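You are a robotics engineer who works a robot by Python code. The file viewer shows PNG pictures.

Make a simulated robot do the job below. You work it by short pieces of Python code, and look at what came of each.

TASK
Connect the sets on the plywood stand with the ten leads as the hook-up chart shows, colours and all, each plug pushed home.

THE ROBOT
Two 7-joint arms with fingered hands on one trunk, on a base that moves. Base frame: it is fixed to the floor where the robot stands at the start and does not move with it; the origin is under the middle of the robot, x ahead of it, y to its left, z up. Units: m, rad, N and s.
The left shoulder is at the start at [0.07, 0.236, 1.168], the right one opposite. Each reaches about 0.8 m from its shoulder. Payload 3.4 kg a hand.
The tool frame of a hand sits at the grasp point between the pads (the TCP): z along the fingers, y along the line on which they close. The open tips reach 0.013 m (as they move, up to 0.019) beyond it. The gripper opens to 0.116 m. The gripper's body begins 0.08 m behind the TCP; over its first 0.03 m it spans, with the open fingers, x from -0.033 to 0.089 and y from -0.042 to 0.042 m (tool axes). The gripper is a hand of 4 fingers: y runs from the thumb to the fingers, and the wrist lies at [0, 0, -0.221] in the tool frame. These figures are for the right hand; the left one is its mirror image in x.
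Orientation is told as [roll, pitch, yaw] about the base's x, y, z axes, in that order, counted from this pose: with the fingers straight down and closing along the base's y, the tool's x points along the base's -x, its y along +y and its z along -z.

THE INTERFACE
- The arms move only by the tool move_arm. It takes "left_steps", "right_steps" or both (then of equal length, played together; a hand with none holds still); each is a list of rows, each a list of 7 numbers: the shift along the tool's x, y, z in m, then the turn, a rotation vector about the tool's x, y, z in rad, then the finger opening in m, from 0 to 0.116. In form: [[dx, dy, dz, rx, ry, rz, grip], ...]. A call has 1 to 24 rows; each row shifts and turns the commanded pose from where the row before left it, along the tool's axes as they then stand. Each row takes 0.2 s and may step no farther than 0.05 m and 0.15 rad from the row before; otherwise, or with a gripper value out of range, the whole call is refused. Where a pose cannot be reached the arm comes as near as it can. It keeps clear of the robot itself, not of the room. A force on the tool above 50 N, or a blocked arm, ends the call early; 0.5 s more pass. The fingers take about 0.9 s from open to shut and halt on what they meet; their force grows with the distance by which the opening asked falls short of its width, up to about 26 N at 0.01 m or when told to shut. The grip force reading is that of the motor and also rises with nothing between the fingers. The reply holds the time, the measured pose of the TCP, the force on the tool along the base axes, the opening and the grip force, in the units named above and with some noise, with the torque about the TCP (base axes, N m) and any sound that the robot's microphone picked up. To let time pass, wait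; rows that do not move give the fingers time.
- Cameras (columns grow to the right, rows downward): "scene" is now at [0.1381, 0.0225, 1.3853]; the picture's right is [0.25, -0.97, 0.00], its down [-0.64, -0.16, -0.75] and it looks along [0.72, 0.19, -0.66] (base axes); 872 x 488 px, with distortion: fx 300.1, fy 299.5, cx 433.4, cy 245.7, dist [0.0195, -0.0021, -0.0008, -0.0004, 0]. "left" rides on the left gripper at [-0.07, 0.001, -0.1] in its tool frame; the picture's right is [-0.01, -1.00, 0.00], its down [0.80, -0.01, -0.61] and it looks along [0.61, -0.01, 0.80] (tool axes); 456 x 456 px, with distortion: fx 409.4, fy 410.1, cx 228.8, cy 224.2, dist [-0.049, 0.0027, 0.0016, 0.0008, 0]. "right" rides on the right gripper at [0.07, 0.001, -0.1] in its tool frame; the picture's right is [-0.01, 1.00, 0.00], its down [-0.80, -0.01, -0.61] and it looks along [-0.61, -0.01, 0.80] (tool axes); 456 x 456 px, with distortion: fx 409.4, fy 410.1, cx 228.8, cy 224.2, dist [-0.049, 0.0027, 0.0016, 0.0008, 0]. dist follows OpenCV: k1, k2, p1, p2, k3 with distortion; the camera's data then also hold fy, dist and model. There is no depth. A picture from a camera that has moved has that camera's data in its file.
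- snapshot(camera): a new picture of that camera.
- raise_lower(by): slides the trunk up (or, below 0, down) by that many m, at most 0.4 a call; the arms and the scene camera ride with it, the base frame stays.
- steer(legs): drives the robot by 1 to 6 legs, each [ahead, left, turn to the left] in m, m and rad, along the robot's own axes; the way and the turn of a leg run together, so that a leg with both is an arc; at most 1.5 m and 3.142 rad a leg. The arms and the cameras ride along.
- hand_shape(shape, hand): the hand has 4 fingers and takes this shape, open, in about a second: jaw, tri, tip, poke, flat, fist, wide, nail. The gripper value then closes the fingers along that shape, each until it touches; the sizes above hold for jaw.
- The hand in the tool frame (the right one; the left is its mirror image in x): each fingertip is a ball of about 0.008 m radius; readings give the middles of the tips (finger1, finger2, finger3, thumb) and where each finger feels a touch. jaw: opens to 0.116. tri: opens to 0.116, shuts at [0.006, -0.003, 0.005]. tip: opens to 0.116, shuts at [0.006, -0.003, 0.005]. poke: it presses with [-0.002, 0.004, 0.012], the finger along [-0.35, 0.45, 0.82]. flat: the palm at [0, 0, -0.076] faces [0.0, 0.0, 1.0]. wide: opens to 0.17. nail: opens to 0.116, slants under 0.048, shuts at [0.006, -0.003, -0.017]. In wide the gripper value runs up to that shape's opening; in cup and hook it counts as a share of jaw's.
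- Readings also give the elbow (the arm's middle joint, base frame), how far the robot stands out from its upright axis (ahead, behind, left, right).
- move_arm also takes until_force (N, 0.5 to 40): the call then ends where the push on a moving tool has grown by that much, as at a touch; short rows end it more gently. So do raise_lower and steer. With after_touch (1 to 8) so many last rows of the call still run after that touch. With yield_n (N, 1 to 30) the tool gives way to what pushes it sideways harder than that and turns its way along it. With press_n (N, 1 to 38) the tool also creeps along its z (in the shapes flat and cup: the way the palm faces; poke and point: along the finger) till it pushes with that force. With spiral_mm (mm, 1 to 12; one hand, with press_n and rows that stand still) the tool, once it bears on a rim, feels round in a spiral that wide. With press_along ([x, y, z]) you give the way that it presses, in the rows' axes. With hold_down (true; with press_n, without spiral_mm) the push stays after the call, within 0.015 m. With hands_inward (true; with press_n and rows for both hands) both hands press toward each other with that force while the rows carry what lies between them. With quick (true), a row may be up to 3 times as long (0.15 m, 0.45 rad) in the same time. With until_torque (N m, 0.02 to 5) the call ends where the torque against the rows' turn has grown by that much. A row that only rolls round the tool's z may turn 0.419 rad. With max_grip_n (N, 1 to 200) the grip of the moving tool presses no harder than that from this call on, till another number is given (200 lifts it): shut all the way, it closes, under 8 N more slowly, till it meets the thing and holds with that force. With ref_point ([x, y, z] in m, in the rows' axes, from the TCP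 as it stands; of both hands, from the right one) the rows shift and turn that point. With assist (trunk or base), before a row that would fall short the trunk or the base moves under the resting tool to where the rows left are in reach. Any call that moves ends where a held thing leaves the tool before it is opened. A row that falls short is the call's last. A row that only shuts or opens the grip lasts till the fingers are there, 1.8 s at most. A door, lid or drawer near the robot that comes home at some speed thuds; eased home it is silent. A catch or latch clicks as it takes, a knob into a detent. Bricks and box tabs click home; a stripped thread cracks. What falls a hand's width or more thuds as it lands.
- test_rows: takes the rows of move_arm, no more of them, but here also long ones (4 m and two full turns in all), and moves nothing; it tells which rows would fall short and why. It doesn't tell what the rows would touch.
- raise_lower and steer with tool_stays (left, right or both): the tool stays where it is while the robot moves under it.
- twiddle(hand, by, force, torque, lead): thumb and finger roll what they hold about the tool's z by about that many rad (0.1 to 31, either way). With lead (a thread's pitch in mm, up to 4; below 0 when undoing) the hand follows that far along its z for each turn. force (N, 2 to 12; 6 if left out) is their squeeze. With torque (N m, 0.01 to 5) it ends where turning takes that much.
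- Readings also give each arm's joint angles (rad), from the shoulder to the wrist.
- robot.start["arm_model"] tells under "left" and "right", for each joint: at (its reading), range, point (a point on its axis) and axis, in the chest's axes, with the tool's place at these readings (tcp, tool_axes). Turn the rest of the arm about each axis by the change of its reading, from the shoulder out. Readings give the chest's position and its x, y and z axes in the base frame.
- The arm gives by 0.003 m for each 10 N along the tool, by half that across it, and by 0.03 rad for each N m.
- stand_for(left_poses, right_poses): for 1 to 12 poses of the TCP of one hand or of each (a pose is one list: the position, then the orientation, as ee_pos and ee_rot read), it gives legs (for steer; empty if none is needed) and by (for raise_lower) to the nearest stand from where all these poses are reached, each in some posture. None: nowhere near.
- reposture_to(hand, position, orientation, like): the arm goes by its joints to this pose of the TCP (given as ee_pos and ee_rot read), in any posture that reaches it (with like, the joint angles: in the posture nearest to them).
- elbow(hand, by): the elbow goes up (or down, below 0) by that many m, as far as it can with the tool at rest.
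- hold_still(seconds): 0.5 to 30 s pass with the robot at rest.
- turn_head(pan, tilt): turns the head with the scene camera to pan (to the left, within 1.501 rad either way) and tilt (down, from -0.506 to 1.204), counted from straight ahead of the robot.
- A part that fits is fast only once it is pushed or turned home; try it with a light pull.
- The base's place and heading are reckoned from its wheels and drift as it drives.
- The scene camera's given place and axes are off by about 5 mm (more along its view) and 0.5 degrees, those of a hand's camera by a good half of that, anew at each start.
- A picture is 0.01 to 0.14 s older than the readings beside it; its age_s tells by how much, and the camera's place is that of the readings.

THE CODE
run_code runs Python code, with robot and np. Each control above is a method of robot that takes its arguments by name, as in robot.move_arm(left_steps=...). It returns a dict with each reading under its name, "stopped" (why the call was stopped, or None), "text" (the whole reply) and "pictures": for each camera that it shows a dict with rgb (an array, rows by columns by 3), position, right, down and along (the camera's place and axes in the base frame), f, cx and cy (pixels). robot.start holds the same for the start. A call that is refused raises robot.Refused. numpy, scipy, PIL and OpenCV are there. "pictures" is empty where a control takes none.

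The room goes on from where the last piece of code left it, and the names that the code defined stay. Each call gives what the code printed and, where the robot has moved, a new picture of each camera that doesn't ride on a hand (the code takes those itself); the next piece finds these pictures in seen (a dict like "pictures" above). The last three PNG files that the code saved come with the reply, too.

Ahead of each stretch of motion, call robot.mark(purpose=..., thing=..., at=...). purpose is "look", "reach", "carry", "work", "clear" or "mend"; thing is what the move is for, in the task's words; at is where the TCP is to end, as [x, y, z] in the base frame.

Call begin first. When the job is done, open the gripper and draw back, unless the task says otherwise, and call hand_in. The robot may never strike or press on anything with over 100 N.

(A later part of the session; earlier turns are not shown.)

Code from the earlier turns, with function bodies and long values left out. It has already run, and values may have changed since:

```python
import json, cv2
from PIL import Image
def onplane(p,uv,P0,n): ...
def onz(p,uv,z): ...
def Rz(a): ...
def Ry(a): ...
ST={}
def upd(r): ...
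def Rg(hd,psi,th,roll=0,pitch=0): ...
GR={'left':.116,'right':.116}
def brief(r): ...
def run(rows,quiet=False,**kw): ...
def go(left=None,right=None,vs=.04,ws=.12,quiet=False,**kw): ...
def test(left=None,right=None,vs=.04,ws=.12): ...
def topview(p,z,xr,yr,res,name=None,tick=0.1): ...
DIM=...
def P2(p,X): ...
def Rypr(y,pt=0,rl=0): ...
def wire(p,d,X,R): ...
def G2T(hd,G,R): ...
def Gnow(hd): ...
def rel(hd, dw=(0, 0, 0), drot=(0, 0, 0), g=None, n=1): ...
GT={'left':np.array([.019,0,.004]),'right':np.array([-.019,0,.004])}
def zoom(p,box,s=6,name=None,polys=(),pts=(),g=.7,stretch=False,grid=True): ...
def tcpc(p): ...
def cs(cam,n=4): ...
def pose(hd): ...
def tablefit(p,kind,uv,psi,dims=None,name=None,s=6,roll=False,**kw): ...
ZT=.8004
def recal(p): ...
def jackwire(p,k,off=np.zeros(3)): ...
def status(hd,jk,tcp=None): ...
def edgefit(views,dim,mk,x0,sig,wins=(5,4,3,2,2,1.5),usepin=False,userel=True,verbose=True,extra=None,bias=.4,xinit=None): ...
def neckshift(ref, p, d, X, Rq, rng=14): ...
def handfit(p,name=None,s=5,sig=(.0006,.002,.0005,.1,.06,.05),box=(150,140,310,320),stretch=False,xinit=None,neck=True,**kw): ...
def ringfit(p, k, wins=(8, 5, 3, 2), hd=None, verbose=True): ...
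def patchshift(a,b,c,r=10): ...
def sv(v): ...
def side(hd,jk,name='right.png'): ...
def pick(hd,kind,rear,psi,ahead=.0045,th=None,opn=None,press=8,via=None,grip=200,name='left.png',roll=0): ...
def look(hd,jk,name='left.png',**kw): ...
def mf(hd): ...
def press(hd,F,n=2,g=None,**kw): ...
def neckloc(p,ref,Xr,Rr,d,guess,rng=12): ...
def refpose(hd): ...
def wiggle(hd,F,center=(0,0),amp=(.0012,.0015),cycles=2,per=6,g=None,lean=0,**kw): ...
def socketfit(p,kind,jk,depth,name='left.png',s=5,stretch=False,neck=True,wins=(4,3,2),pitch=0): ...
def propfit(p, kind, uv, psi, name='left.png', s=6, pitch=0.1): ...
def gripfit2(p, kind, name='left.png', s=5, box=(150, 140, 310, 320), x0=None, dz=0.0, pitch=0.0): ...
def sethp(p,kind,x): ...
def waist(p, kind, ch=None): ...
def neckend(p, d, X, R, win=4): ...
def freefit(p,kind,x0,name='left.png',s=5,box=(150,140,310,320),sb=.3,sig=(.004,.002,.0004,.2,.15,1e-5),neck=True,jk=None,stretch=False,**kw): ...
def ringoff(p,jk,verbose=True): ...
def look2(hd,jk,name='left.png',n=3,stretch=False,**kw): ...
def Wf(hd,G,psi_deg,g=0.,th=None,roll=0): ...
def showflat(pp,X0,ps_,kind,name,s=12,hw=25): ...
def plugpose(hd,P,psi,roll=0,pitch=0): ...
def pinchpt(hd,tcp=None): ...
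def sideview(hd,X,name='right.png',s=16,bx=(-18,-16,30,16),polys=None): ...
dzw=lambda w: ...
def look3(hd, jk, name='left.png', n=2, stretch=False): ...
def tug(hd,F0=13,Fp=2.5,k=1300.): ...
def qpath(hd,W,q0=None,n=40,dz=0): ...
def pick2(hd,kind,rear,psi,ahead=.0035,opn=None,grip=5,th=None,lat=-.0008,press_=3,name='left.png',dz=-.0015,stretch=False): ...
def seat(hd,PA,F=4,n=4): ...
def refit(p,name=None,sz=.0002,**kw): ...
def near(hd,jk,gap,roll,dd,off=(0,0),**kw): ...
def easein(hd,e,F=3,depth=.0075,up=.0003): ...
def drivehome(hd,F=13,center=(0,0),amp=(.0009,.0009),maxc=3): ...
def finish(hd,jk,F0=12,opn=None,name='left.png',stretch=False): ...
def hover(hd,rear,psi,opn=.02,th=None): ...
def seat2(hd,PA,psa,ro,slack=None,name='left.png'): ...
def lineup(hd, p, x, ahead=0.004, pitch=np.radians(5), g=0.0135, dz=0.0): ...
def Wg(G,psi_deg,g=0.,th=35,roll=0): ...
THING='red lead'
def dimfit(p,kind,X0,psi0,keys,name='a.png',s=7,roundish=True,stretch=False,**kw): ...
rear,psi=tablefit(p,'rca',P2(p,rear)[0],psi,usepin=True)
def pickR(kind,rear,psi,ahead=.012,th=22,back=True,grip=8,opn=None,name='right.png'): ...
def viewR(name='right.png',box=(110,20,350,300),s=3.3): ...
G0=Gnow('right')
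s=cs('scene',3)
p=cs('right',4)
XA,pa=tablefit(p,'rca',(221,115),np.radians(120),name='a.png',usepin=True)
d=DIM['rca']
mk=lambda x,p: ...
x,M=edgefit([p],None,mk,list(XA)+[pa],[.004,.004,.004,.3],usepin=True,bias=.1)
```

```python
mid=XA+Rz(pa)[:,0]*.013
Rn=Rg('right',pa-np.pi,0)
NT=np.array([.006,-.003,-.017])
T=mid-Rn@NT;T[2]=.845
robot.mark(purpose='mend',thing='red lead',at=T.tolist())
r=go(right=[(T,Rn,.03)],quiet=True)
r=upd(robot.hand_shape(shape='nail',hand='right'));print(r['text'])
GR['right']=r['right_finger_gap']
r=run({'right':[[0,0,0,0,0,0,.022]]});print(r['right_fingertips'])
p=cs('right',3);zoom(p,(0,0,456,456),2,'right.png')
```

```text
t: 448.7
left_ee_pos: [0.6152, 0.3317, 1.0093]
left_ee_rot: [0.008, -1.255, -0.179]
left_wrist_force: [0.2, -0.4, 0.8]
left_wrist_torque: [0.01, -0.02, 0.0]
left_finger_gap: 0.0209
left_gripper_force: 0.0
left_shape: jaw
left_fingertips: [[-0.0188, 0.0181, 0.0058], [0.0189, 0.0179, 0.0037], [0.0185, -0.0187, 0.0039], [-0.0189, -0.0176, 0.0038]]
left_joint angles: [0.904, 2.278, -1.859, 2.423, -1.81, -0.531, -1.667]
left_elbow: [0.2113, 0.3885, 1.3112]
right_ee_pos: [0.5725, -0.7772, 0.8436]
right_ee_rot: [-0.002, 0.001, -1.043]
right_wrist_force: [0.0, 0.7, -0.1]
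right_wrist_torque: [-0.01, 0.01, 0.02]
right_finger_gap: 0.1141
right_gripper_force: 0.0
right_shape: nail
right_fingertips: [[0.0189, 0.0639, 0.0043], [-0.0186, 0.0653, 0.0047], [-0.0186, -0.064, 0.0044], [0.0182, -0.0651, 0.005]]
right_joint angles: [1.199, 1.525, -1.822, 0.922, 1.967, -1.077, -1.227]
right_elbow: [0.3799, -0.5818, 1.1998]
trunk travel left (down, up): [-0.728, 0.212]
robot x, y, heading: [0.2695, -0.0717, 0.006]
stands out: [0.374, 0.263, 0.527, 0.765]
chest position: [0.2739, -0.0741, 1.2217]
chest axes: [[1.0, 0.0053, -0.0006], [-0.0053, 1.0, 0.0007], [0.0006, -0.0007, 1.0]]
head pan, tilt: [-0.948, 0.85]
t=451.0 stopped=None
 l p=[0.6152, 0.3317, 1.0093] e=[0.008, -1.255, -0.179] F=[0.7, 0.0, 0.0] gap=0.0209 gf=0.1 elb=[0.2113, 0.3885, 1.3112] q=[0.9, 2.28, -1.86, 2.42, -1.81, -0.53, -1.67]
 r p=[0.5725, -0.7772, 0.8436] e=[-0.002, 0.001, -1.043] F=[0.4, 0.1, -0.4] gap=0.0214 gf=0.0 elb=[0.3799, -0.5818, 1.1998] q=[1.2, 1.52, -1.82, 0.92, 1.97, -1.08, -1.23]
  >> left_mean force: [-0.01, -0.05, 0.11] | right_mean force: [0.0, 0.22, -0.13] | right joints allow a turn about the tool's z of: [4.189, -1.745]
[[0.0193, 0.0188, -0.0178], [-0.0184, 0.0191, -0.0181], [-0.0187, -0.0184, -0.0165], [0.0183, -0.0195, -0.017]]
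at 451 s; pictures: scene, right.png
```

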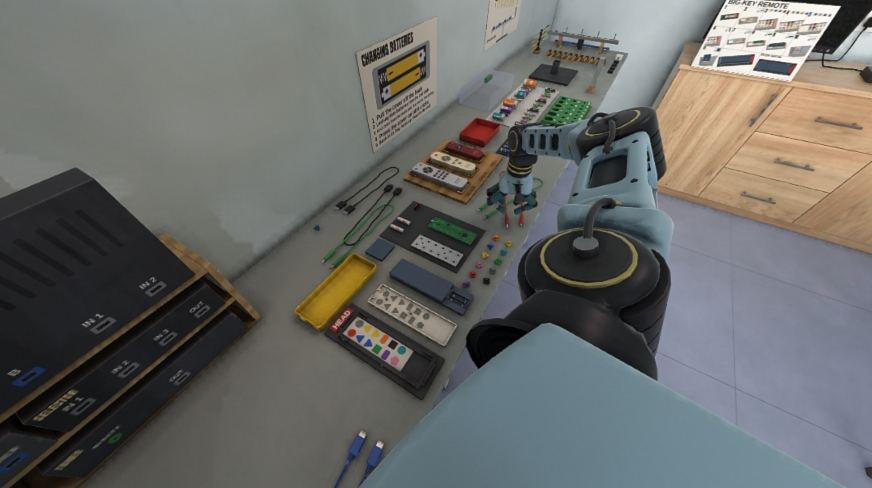

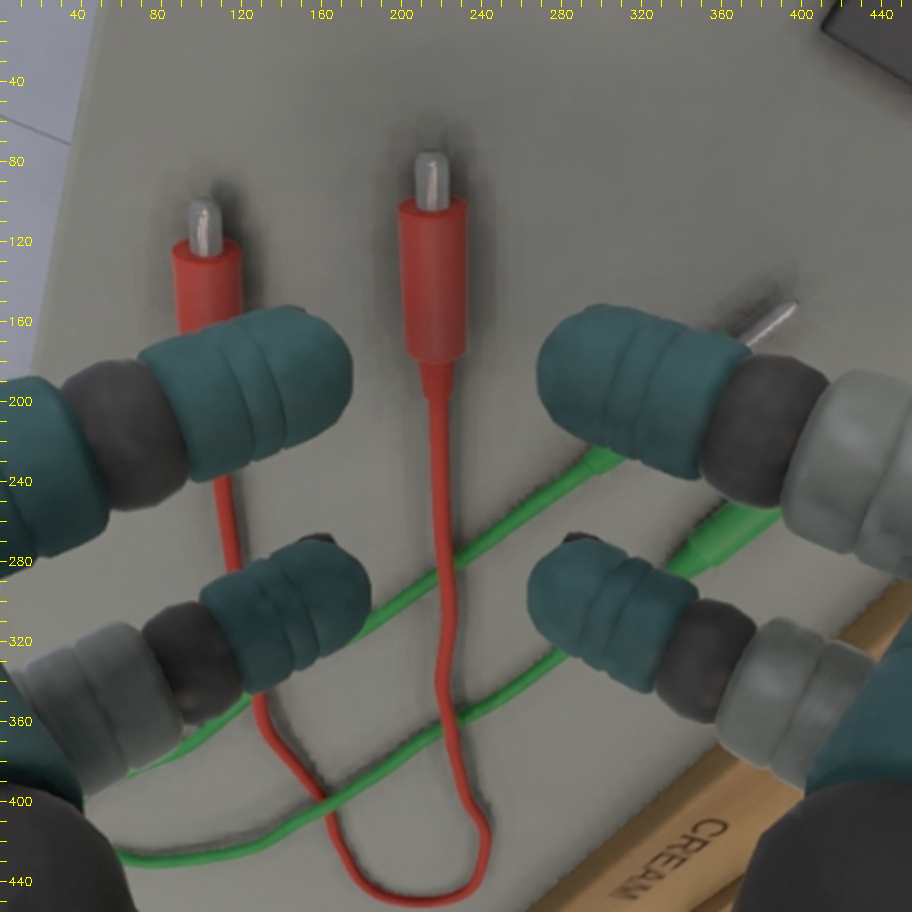

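```python
p=cs('right',8)
o,R=p['tcp'];a=np.linspace(0,2*np.pi,60);pl=[]
for t in p['tips']:
    C_=o+R@np.array(t);cc=P2(p,C_)[0];rr=.008*p['f']/((C_-p['position'])@p['along']);pl.append((cc+rr*np.c_[np.cos(a),np.sin(a)],(0,255,0)))
zoom(p,(110,130,350,340),4.5,'a.png',pl,stretch=True)
zoom(p,(130,255,200,315),14,'b.png',pl,stretch=True)
for uv,xx in(((167,268),-.019),((152,267),-.019),((283,267),-.019),((296,267),-.019),((152,152),.019),((295,152),.019)):
    X=onplane(p,uv,o+R@[xx,0,0],R[:,0]);print(uv,np.round(R.T@(X-o)*1e3,1))
print(p['tips'])
```

```text
(167, 268) [-19.  -18.9  -4.4]
(152, 267) [-19.  -23.7  -3.8]
(283, 267) [-19.   17.7  -4.4]
(296, 267) [-19.   21.8  -4.4]
(152, 152) [ 19.  -19.6   0.5]
(295, 152) [19.  18.7 -0.4]
[[0.0193, 0.0188, -0.0178], [-0.0184, 0.0191, -0.0181], [-0.0187, -0.0184, -0.0165], [0.0183, -0.0195, -0.017]]
at 451 s; pictures: a.png, b.png
```

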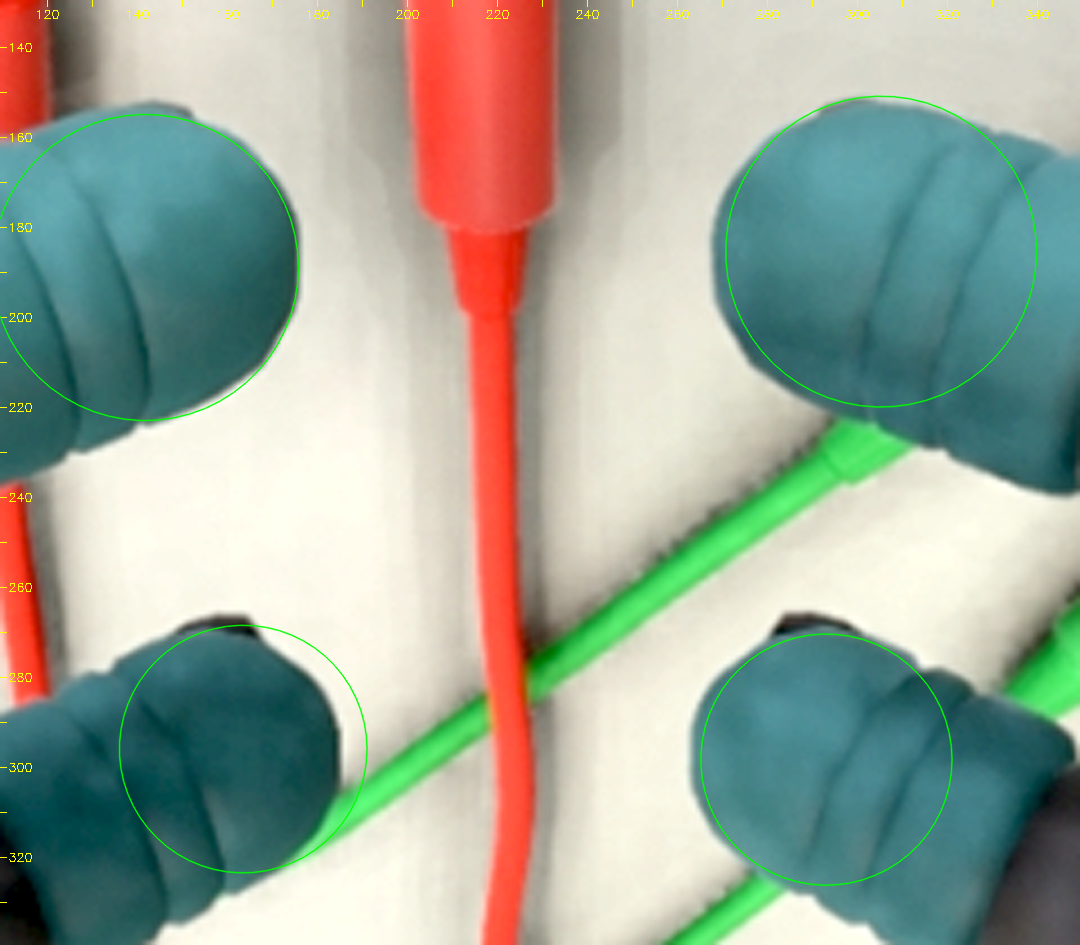

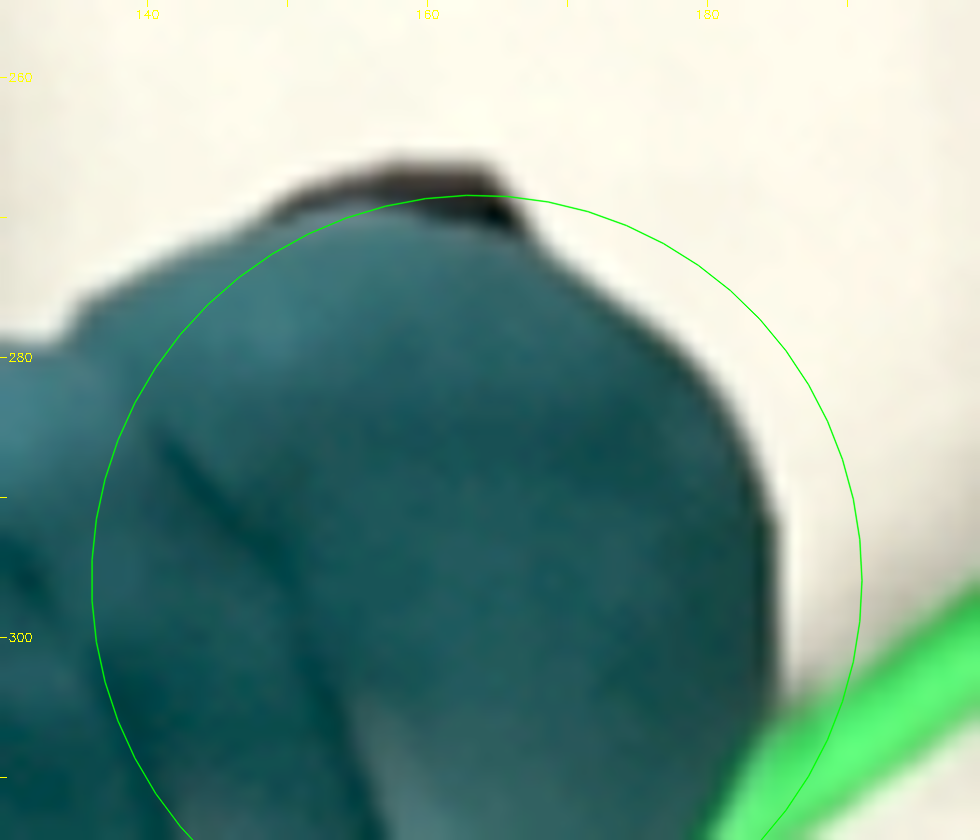

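```python
XA,pa=tablefit(p,'rca',(218,176),np.radians(120),usepin=True)
for n,uv in dict(cross1=(222,284),greenneck=(298,232),g2=(250,266),cross2=(225,358),greenL=(185,312)).items():
    X=onz(p,uv,ZT+.002);print(n,np.round(Rz(-pa)@(X-XA)*1e3,1))
```

```text
edges 175 med 0.31 outl 0.04 bias -0.41; rca rear [ 0.5743 -0.7871  0.8065] psi 120.1
cross1 [-63.5  -0.6  -4.1]
greenneck [-31.7 -34.5  -4.1]
g2 [-51.8 -13.9  -4.1]
cross2 [-123.6   -1.3   -4.1]
greenL [-83.8  18.9  -4.1]
at 451 s; pictures: none, as the robot has not moved
```

```python
GT['right']=np.array([.019,-.0008,-.0175])
def nailpick(kind,rear,psi,ahead=.014,back=True,grip=5,th=0,opn=None,name='right.png',F=3):
    d=DIM[kind];opn=opn or 2*d.get('R',d.get('W'))+.010;ph=np.degrees(psi)-(180 if back else 0)
    G=rear+Rz(psi)[:,0]*ahead;G[2]=ZT+.0145
    robot.mark(purpose='reach',thing=THING,at=Wg(G,ph,opn,th)[0].tolist())
    r=go(right=[Wg(G+[0,0,.012],ph,opn,th),Wg(G,ph,opn,th)],vs=.012,ws=.08,quiet=True)
    e=G-Gnow('right');print('off',np.round(Rz(-psi)@e*1e3,1),r['right_wrist_force'],end=' ');e[2]=0
    dn=(pose('right')[1].T@[0,0,-1.]).tolist()
    r=run({'right':rel('right',e if np.linalg.norm(e)>.001 else e*0,g=opn)+[[0,0,0,0,0,0,opn]]*2},press_n=F,press_along=dn,quiet=True)
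    print('down',Gnow('right'),r['right_wrist_force'],r.get('right_touch'))
    r=run({'right':[[0,0,0,0,0,0,0.]]},press_n=F,press_along=dn,max_grip_n=grip,quiet=True)
    print('G',Gnow('right'),r['right_wrist_force'],r.get('right_touch'),r['right_fingertips'],r['right_finger_gap'],r['t'])
    return viewR(name,box=(110,90,350,350),s=3.5)
p=nailpick('rca',XA,pa)
```

```text
off [-0.8 -0.2 -0. ] [0.7, 0.1, -0.1] down [ 0.566  -0.7768  0.8114] [0.8, 0.4, -0.6] None
G [ 0.5663 -0.7753  0.8101] [0.7, 0.4, 1.9] [[0.0195, 0.0061, -0.0164], None, None, [0.018, -0.0052, -0.0159]] [[0.0192, 0.0109, -0.0171], [-0.0186, 0.0069, -0.0181], [-0.0192, -0.0068, -0.0181], [0.0179, -0.0111, -0.0178]] 0.0042 455.8
at 457 s; pictures: scene, right.png
```

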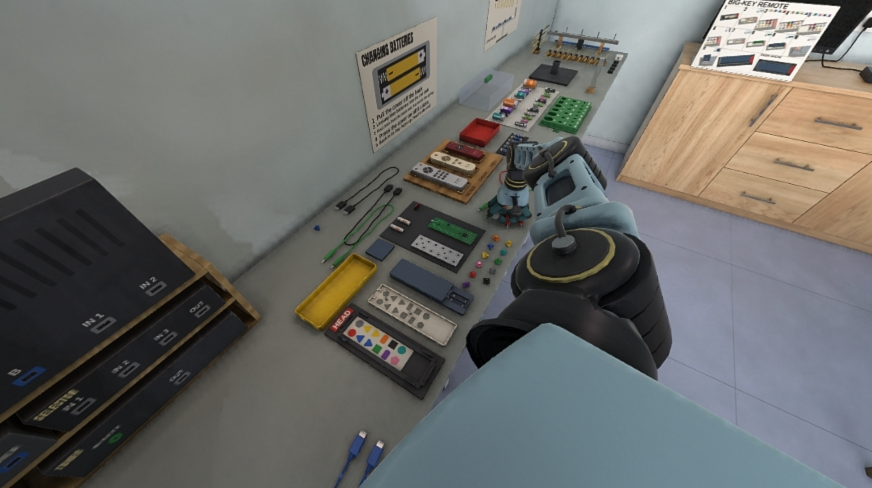

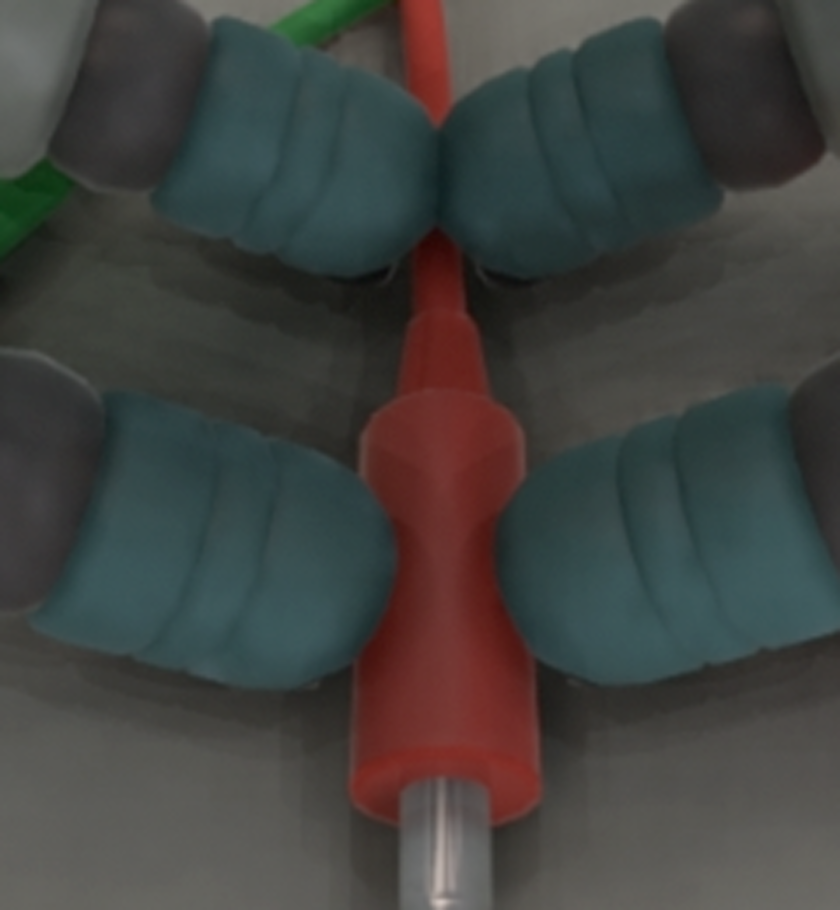

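```python
G0=Gnow('right')
robot.mark(purpose='carry',thing='red lead',at=(pose('right')[0]+[0,0,.032]).tolist())
r=run({'right':rel('right',(0,0,.032),n=4)})
print(r['right_fingertips'])
p=viewR(box=(110,90,350,350),s=3.5)
```

```text
t=461.6 stopped=None
 l p=[0.6154, 0.3316, 1.0093] e=[0.008, -1.255, -0.179] F=[0.5, 0.6, -0.1] gap=0.0209 gf=0.1 elb=[0.2113, 0.3885, 1.3112] q=[0.9, 2.28, -1.86, 2.42, -1.81, -0.53, -1.67]
 r p=[0.5753, -0.7919, 0.8233] e=[-0.002, 0.001, -1.043] F=[0.7, 0.5, 0.4] gap=0.0042 gf=4.8 elb=[0.4077, -0.5719, 1.1772] q=[1.08, 1.39, -1.81, 0.69, 2.12, -1.07, -1.36]
  >> right_touch: [[0.0193, 0.0055, -0.0158], -, -, [0.0186, -0.0048, -0.016]] | right joints allow a turn about the tool's z of: [4.363, -1.571]
[[0.0192, 0.0109, -0.0171], [-0.0186, 0.0069, -0.0181], [-0.0192, -0.0068, -0.0181], [0.0179, -0.0111, -0.0178]]
at 462 s; pictures: scene, right.png
```

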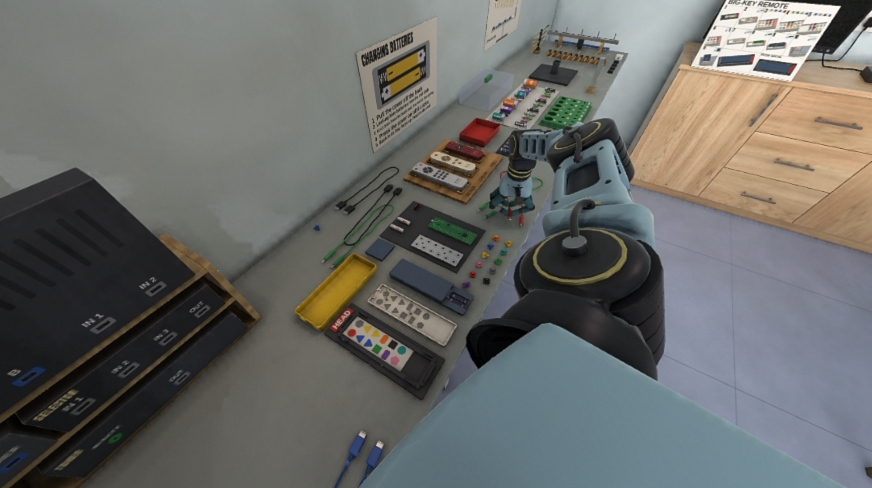

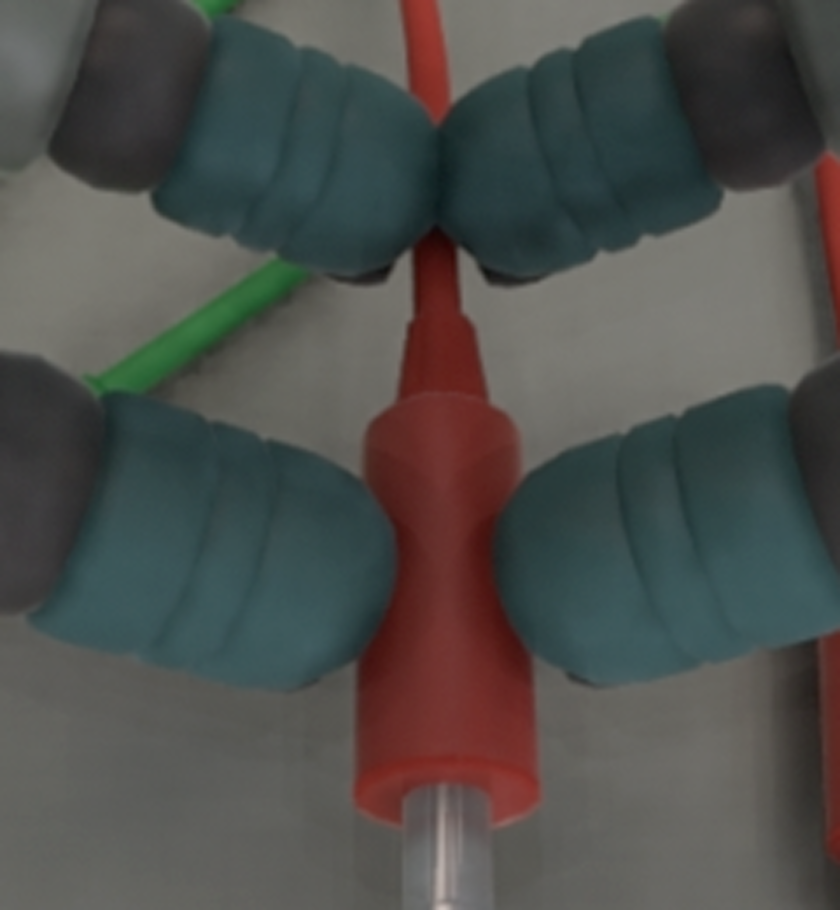

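```python
pA=p
def shift(p0,p1,box=(200,110,250,160),m=14):
    a=p0['rgb'][box[1]:box[3],box[0]:box[2]].astype(np.float32);b=p1['rgb'][box[1]-m:box[3]+m,box[0]-m:box[2]+m].astype(np.float32)
    a=cv2.resize(a,None,fx=4,fy=4);b=cv2.resize(b,None,fx=4,fy=4);s=cv2.matchTemplate(b,a,cv2.TM_CCOEFF_NORMED);_,v,_,l=cv2.minMaxLoc(s)
    return np.array(l)/4-m,round(v,2)
W=[Wg([.575,-.80,.90],-60,0,12),Wg([.595,-.88,1.02],-65,0,30)]
test(right=W)
robot.mark(purpose='carry',thing='red lead',at=W[-1][0].tolist())
r=go(right=W,vs=.03)
p=viewR(box=(110,90,350,350),s=3.5);print(shift(pA,p))
s=cs('scene',3);zoom(s,(420,80,660,280),4,'a.png')
```

```text
7 rows: every row is in reach
right fingertips at the last pose, as now bent (base frame): [[0.605, -0.875, 1.02], [0.616, -0.907, 1.039], [0.603, -0.912, 1.039], [0.586, -0.885, 1.021]]
t=464.1 stopped=None
 l p=[0.6152, 0.3316, 1.0094] e=[0.008, -1.255, -0.179] F=[-0.6, 0.4, -0.5] gap=0.0209 gf=0.1 elb=[0.2113, 0.3885, 1.3112] q=[0.9, 2.28, -1.86, 2.42, -1.81, -0.53, -1.67]
 r p=[0.6054, -0.9033, 1.0137] e=[0.002, -0.523, -1.141] F=[0.6, 0.6, -0.7] gap=0.0000 gf=4.7 elb=[0.3449, -0.5827, 1.2227] q=[1.32, 1.67, -1.42, 0.96, 1.41, -1.03, -1.07]
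  >> right joints allow a turn about the tool's z of: [4.014, -1.92]
(array([  2.5, -14. ]), 0.63)
at 464 s; pictures: scene, right.png, a.png
```

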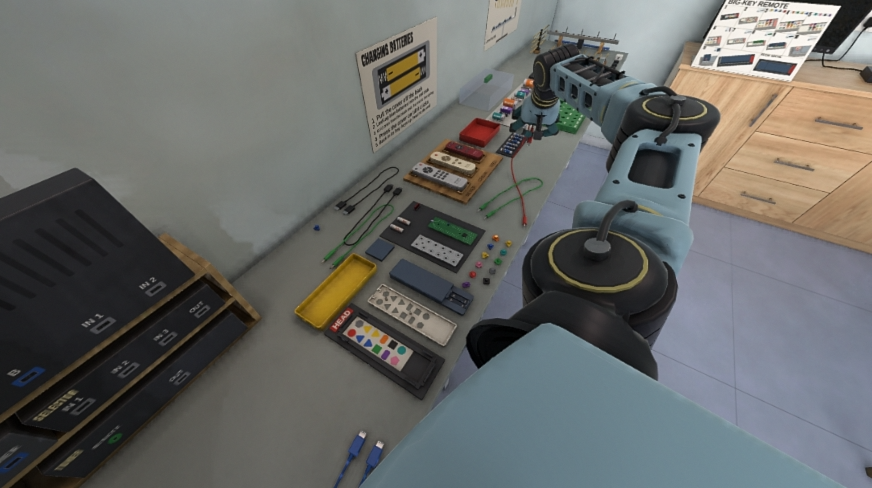

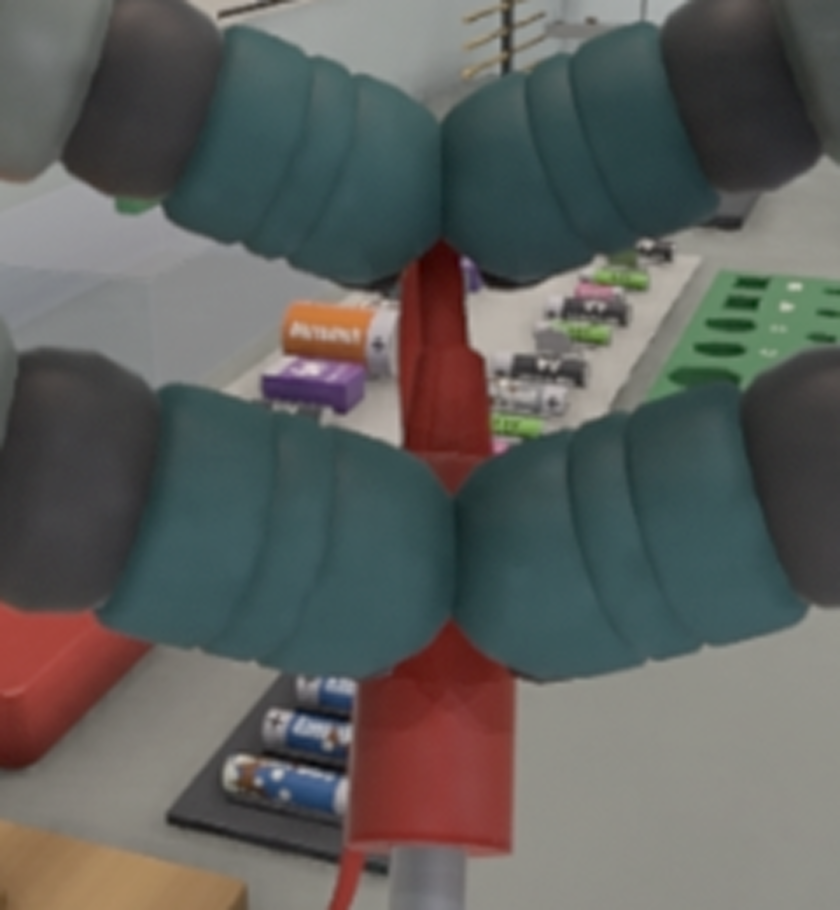

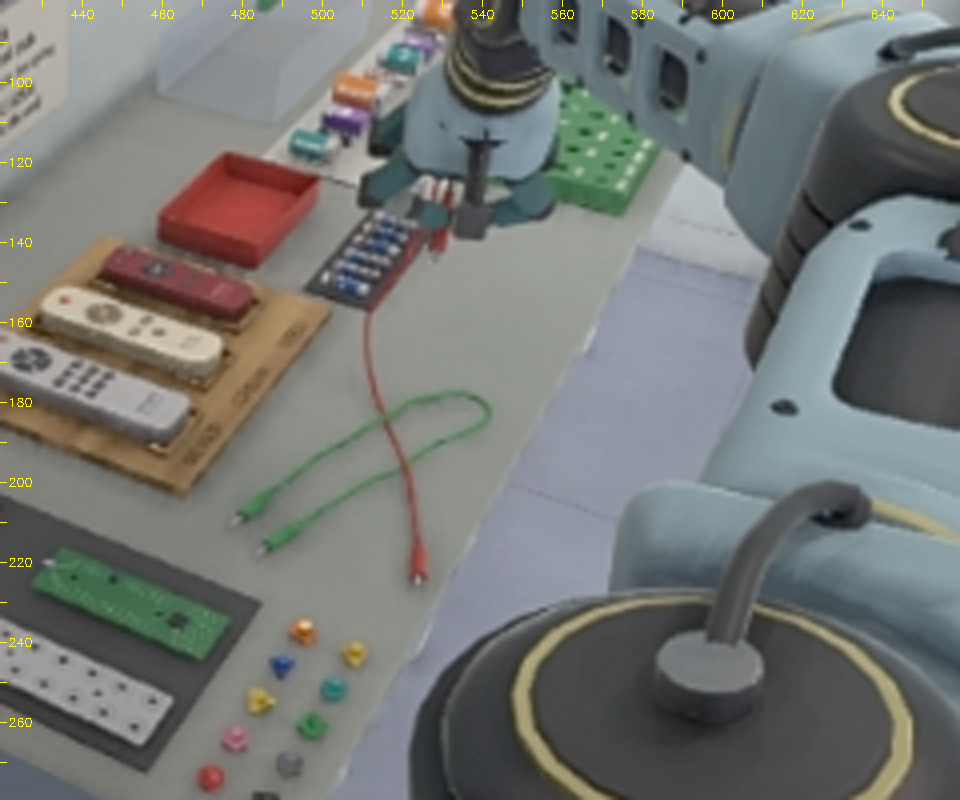

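```python
p2=cs('right',6);print(shift(p,p2,box=(200,105,255,140)))
Image.fromarray(zoom(p2,(130,40,330,340),3.5,None,grid=False,stretch=True)[::-1,::-1].copy()).save('right.png')
s=cs('scene',8);zoom(s,(495,100,570,165),13,'a.png',stretch=True)
r=robot.snapshot(camera='right');print(r.keys(), r['text'][:600])
```

```text
(array([0., 0.]), 1.0)
dict_keys(['stopped', 'text', 'taken', 'pictures']) taken
at 464 s; pictures: right.png, a.png
```

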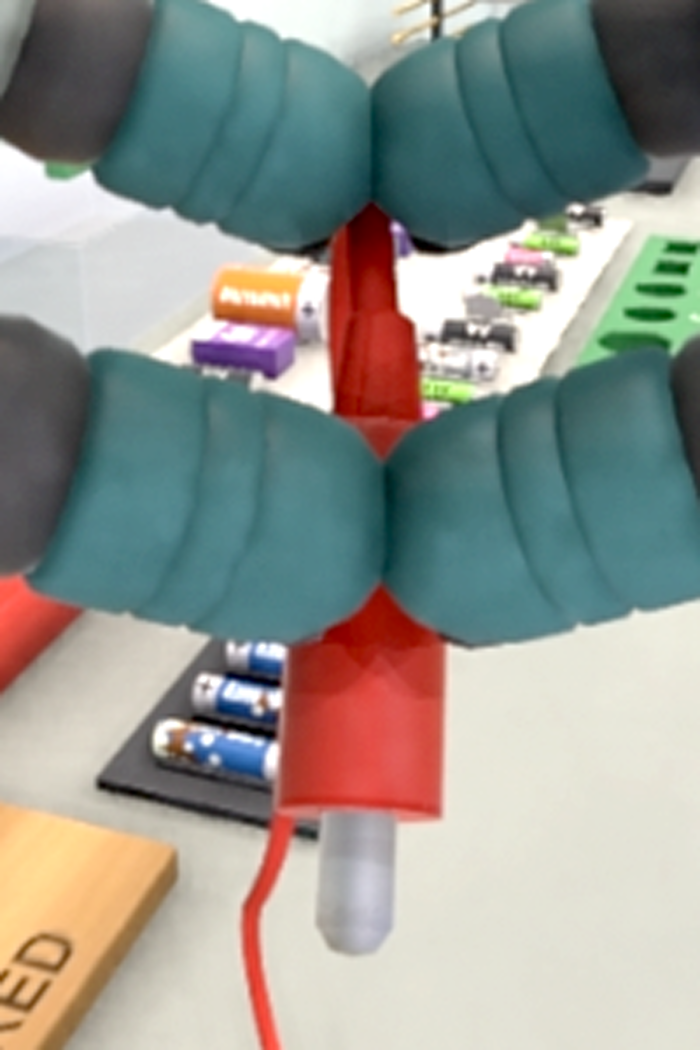

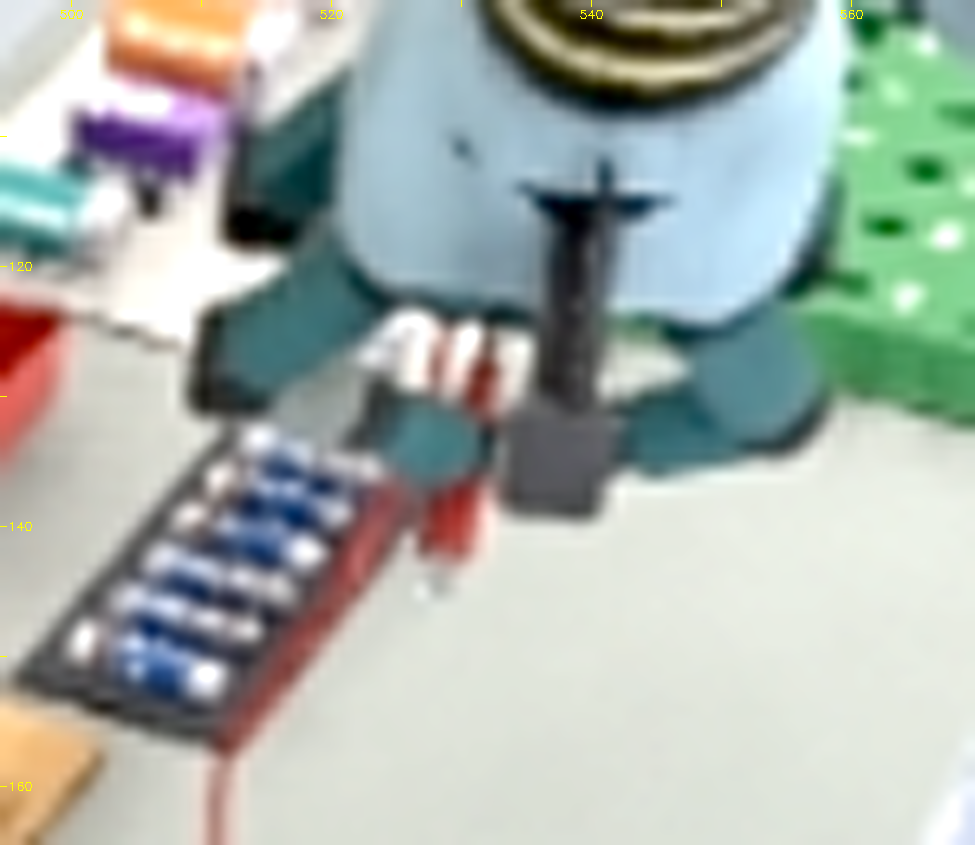

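```python
o,R=p2['tcp'];d=DIM['rca']
def mk(x,p):
    Rq=Ry(x[3])@Rz(x[4]);return d,o+R@np.array(x[:3]),R@Rq
from scipy.optimize import least_squares
# rough: pin tip, front face centre, rear top, neck end
px=lambda u,v:(330-u/3.5-.5,340-v/3.5-.5)
def f(x):
    _,X,Rq=mk(x,p2);pts=P2(p2,np.array([X+Rq[:,0]*(d['L']+d['Lp']),X+Rq[:,0]*d['L'],X-Rq[:,0]*d['Lr']]))
    w=2*d['R']*p2['f']/((X+Rq[:,0]*d['L']-p2['position'])@p2['along'])
    return np.r_[(pts-np.array([px(354,952),px(358,815),px(380,322)])).ravel(),(w-46.5)*3]
x=least_squares(f,[.005,0,-.008,-.5,0]).x;print(np.round(x[:3]*1e3,1),np.degrees(x[3:]),np.round(f(x),1))
_,X,Rq=mk(x,p2)
for s_ in(-.0102,0,.0143,.0287):print(s_,np.round(R.T@(X+Rq[:,0]*s_-o)*1e3,1))
print(p2['tips'])
Image.fromarray(zoom(p2,(130,40,330,340),3.5,None,wire(p2,d,X,Rq),grid=False,stretch=True)[::-1,::-1].copy()).save('right.png')
```

```text
[ 4.  -0.9 -6.6] [-23.2828   3.1619] [ 0.1  2.6 -0.2 -2.4  0.1 -0.3  0.9]
-0.0102 [ -5.3  -1.4 -10.6]
0 [ 4.  -0.9 -6.6]
0.0143 [17.2 -0.1 -1. ]
0.0287 [30.4  0.7  4.7]
[[0.0191, 0.0063, -0.0191], [-0.0193, 0.0065, -0.0185], [-0.0192, -0.0068, -0.0181], [0.0175, -0.0067, -0.019]]
at 464 s; pictures: right.png
```

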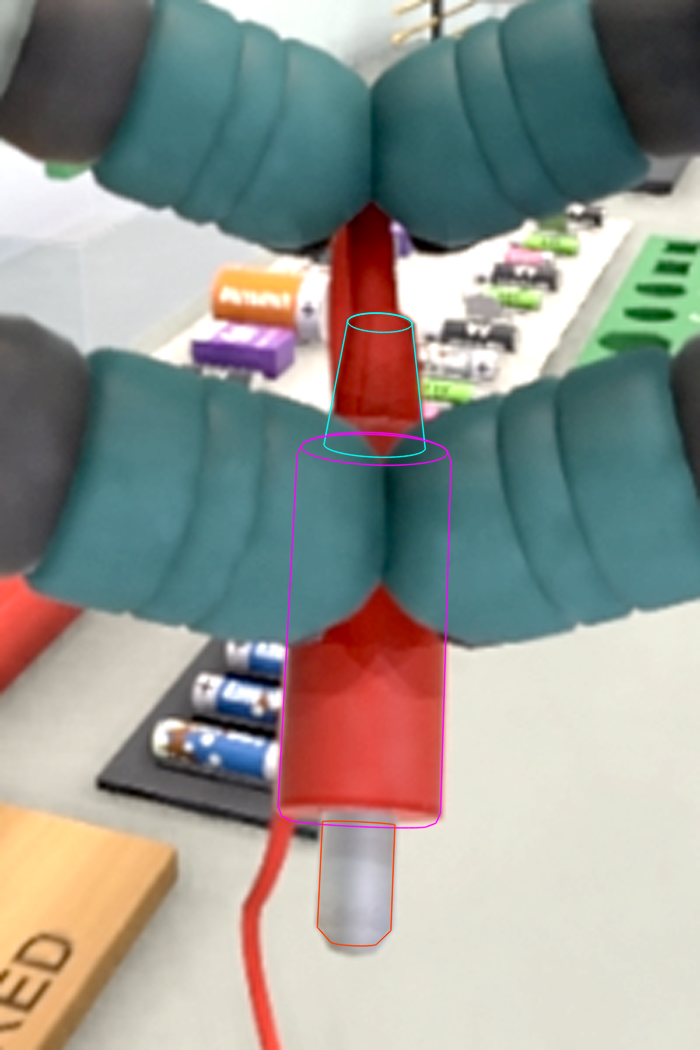

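```python
robot.mark(purpose='carry',thing='red lead',at=(pose('right')[0]+[0,0,.2]).tolist())
r=upd(robot.raise_lower(by=.2));brief(r)
p=cs('right',3)
Image.fromarray(zoom(p,(100,10,360,340),3,None,grid=False,stretch=True)[::-1,::-1].copy()).save('right.png')
s=cs('scene',3);zoom(s,(440,90,640,330),4,'a.png')
```

```text
t=465.9 stopped=the held thing left the tool; the commanded pose is now the measured one
 l p=[0.6141, 0.3315, 1.0901] e=[0.007, -1.256, -0.175] F=[-0.2, -0.5, 1.1] gap=0.0209 gf=0.0 elb=[0.2152, 0.3899, 1.3918] q=[0.9, 2.27, -1.87, 2.42, -1.81, -0.54, -1.67]
 r p=[0.6058, -0.9044, 1.0961] e=[0.002, -0.525, -1.141] F=[-0.6, 1.1, 1.1] gap=0.0000 gf=4.7 elb=[0.3481, -0.5828, 1.304] q=[1.39, 1.67, -1.49, 0.96, 1.4, -1.03, -1.07]
  >> heard: thud | stopped: the held thing left the tool; the commanded pose is now the measured one
at 466 s; pictures: scene, right.png, a.png
```

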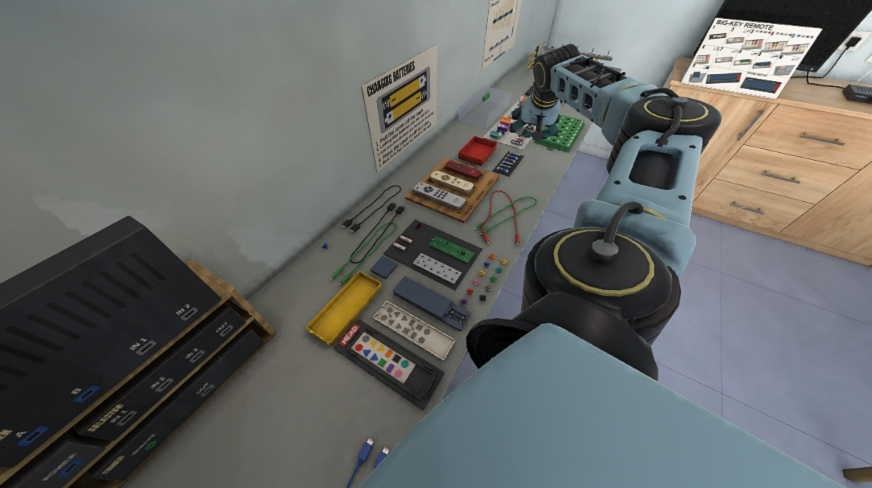

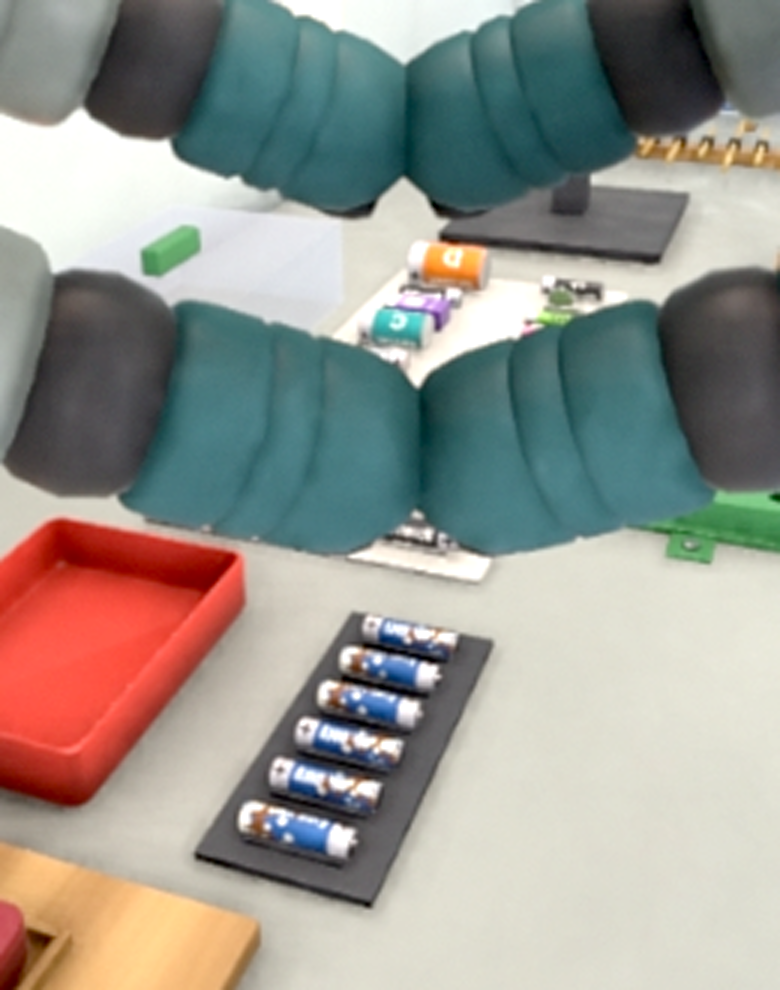

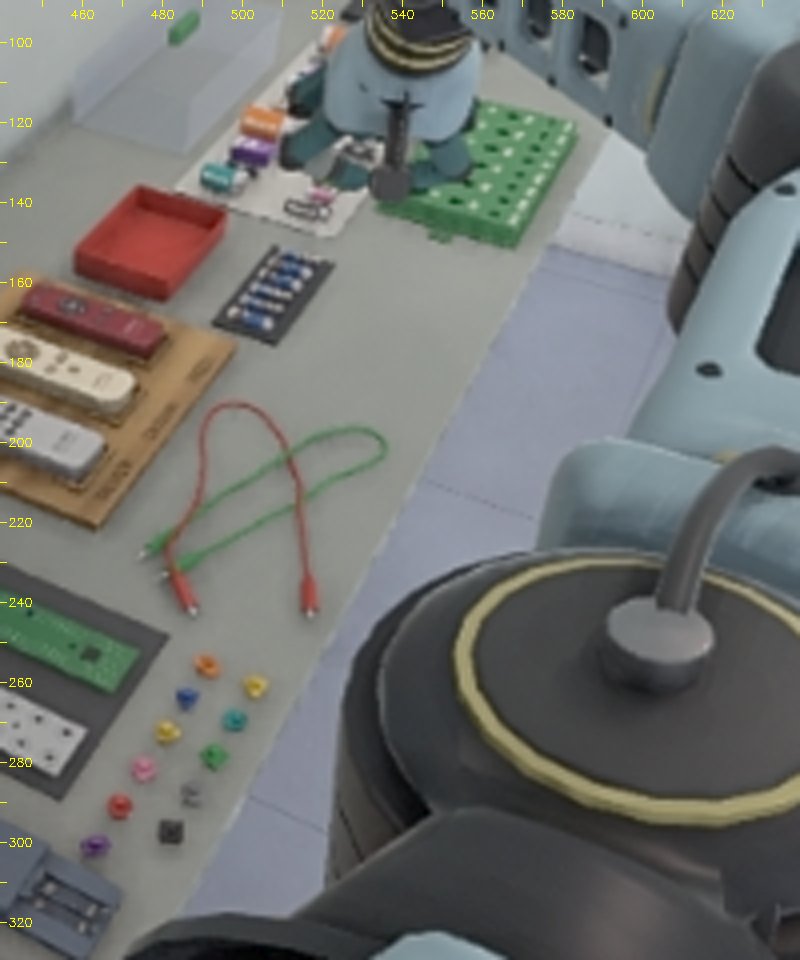

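```python
s=cs('scene',10)
topview(s,ZT+.005,(.46,.80),(-1.08,-.66),.0005,'a.png',tick=.05)
zoom(s,(465,205,505,250),20,'b.png',stretch=True)
```

```text
at 466 s; pictures: a.png, b.png
```

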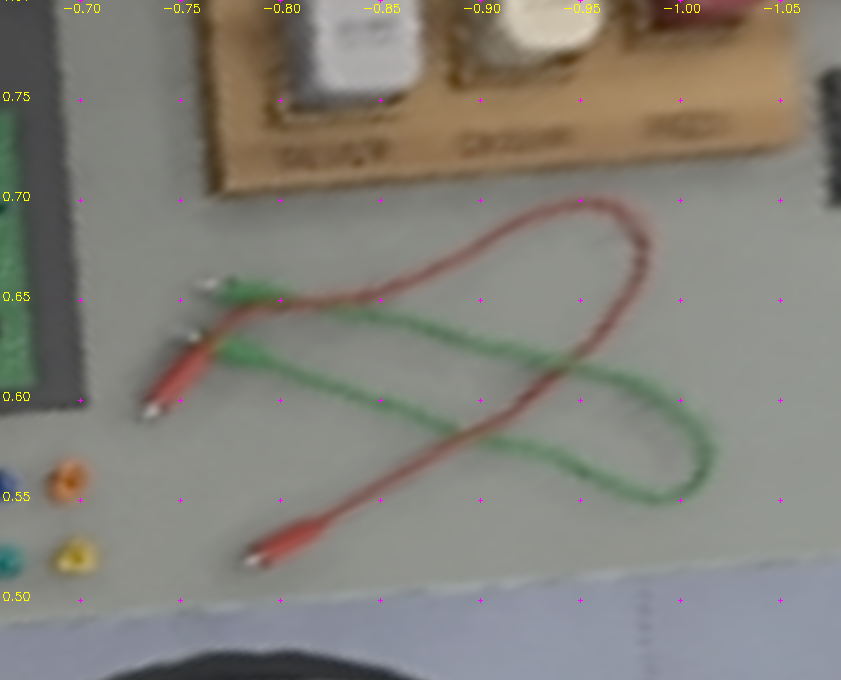

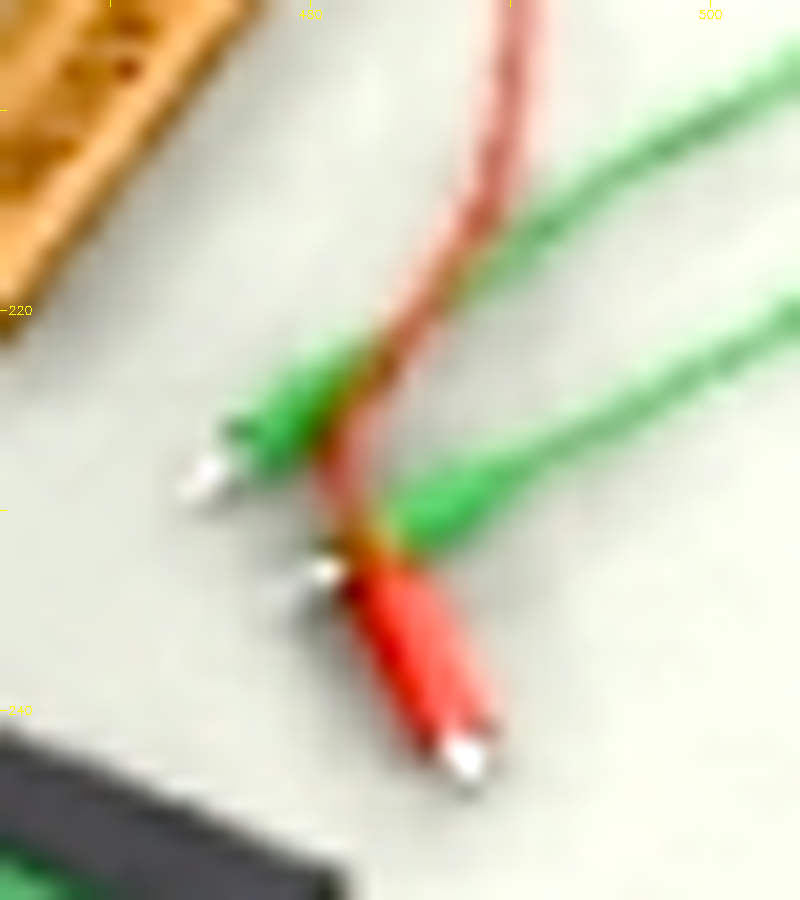

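```python
GT['right']=np.array([-.019,-.0011,.004])
Gh=np.array([.606,-.741,ZT+.04])
W=[Wf('right',Gh+[-.02,0,.12],-45,.024,45),Wf('right',Gh,-45,.024,66)]
test(right=W)
# the same approach with the camera below needs no half turn of the wrist
GT['right']=np.array([.019,-.0011,.004])
W2=[Wg(Gh+[-.02,0,.12],-45,.024,40),Wg(Gh,-45,.024,45)]
test(right=W2)
for th in(35,40,45,50):
    T,R_,_=Wg(np.array([.606,-.741,ZT+.008]),-45,0,th);print(th,np.round(T+R_@[.07,0,-.1],3),np.round(T+R_@[.089,0,-.08],3),np.round(T+R_@[.089,0,-.11],3))
print(ST['right_joint angles'])
```

```text
28 rows: right hand would fall short: row 23, 24 (row 23: joint 2, 3 at its end (1 is at the shoulder); short by 0.02 m and 0.052 rad; another posture of the arm reaches the last pose; with assist the robot looks for a place from which the rows are in reach)
right fingertips at the last pose, as now bent (base frame): [[0.597, -0.742, 0.884], [0.587, -0.731, 0.849], [0.596, -0.723, 0.849], [0.607, -0.733, 0.884]]
10 rows: every row is in reach
right fingertips at the last pose, as now bent (base frame): [[0.6, -0.724, 0.856], [0.619, -0.744, 0.882], [0.611, -0.752, 0.882], [0.591, -0.734, 0.856]]
35 [ 0.535 -0.669  0.864] [ 0.532 -0.666  0.837] [ 0.52  -0.653  0.862]
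40 [ 0.532 -0.665  0.855] [ 0.531 -0.664  0.828] [ 0.517 -0.65   0.851]
45 [ 0.529 -0.663  0.846] [ 0.53  -0.663  0.818] [ 0.515 -0.648  0.84 ]
50 [ 0.527 -0.661  0.836] [ 0.529 -0.663  0.809] [ 0.513 -0.647  0.828]
[1.393, 1.67, -1.487, 0.958, 1.396, -1.031, -1.066]
at 466 s; pictures: scene
```

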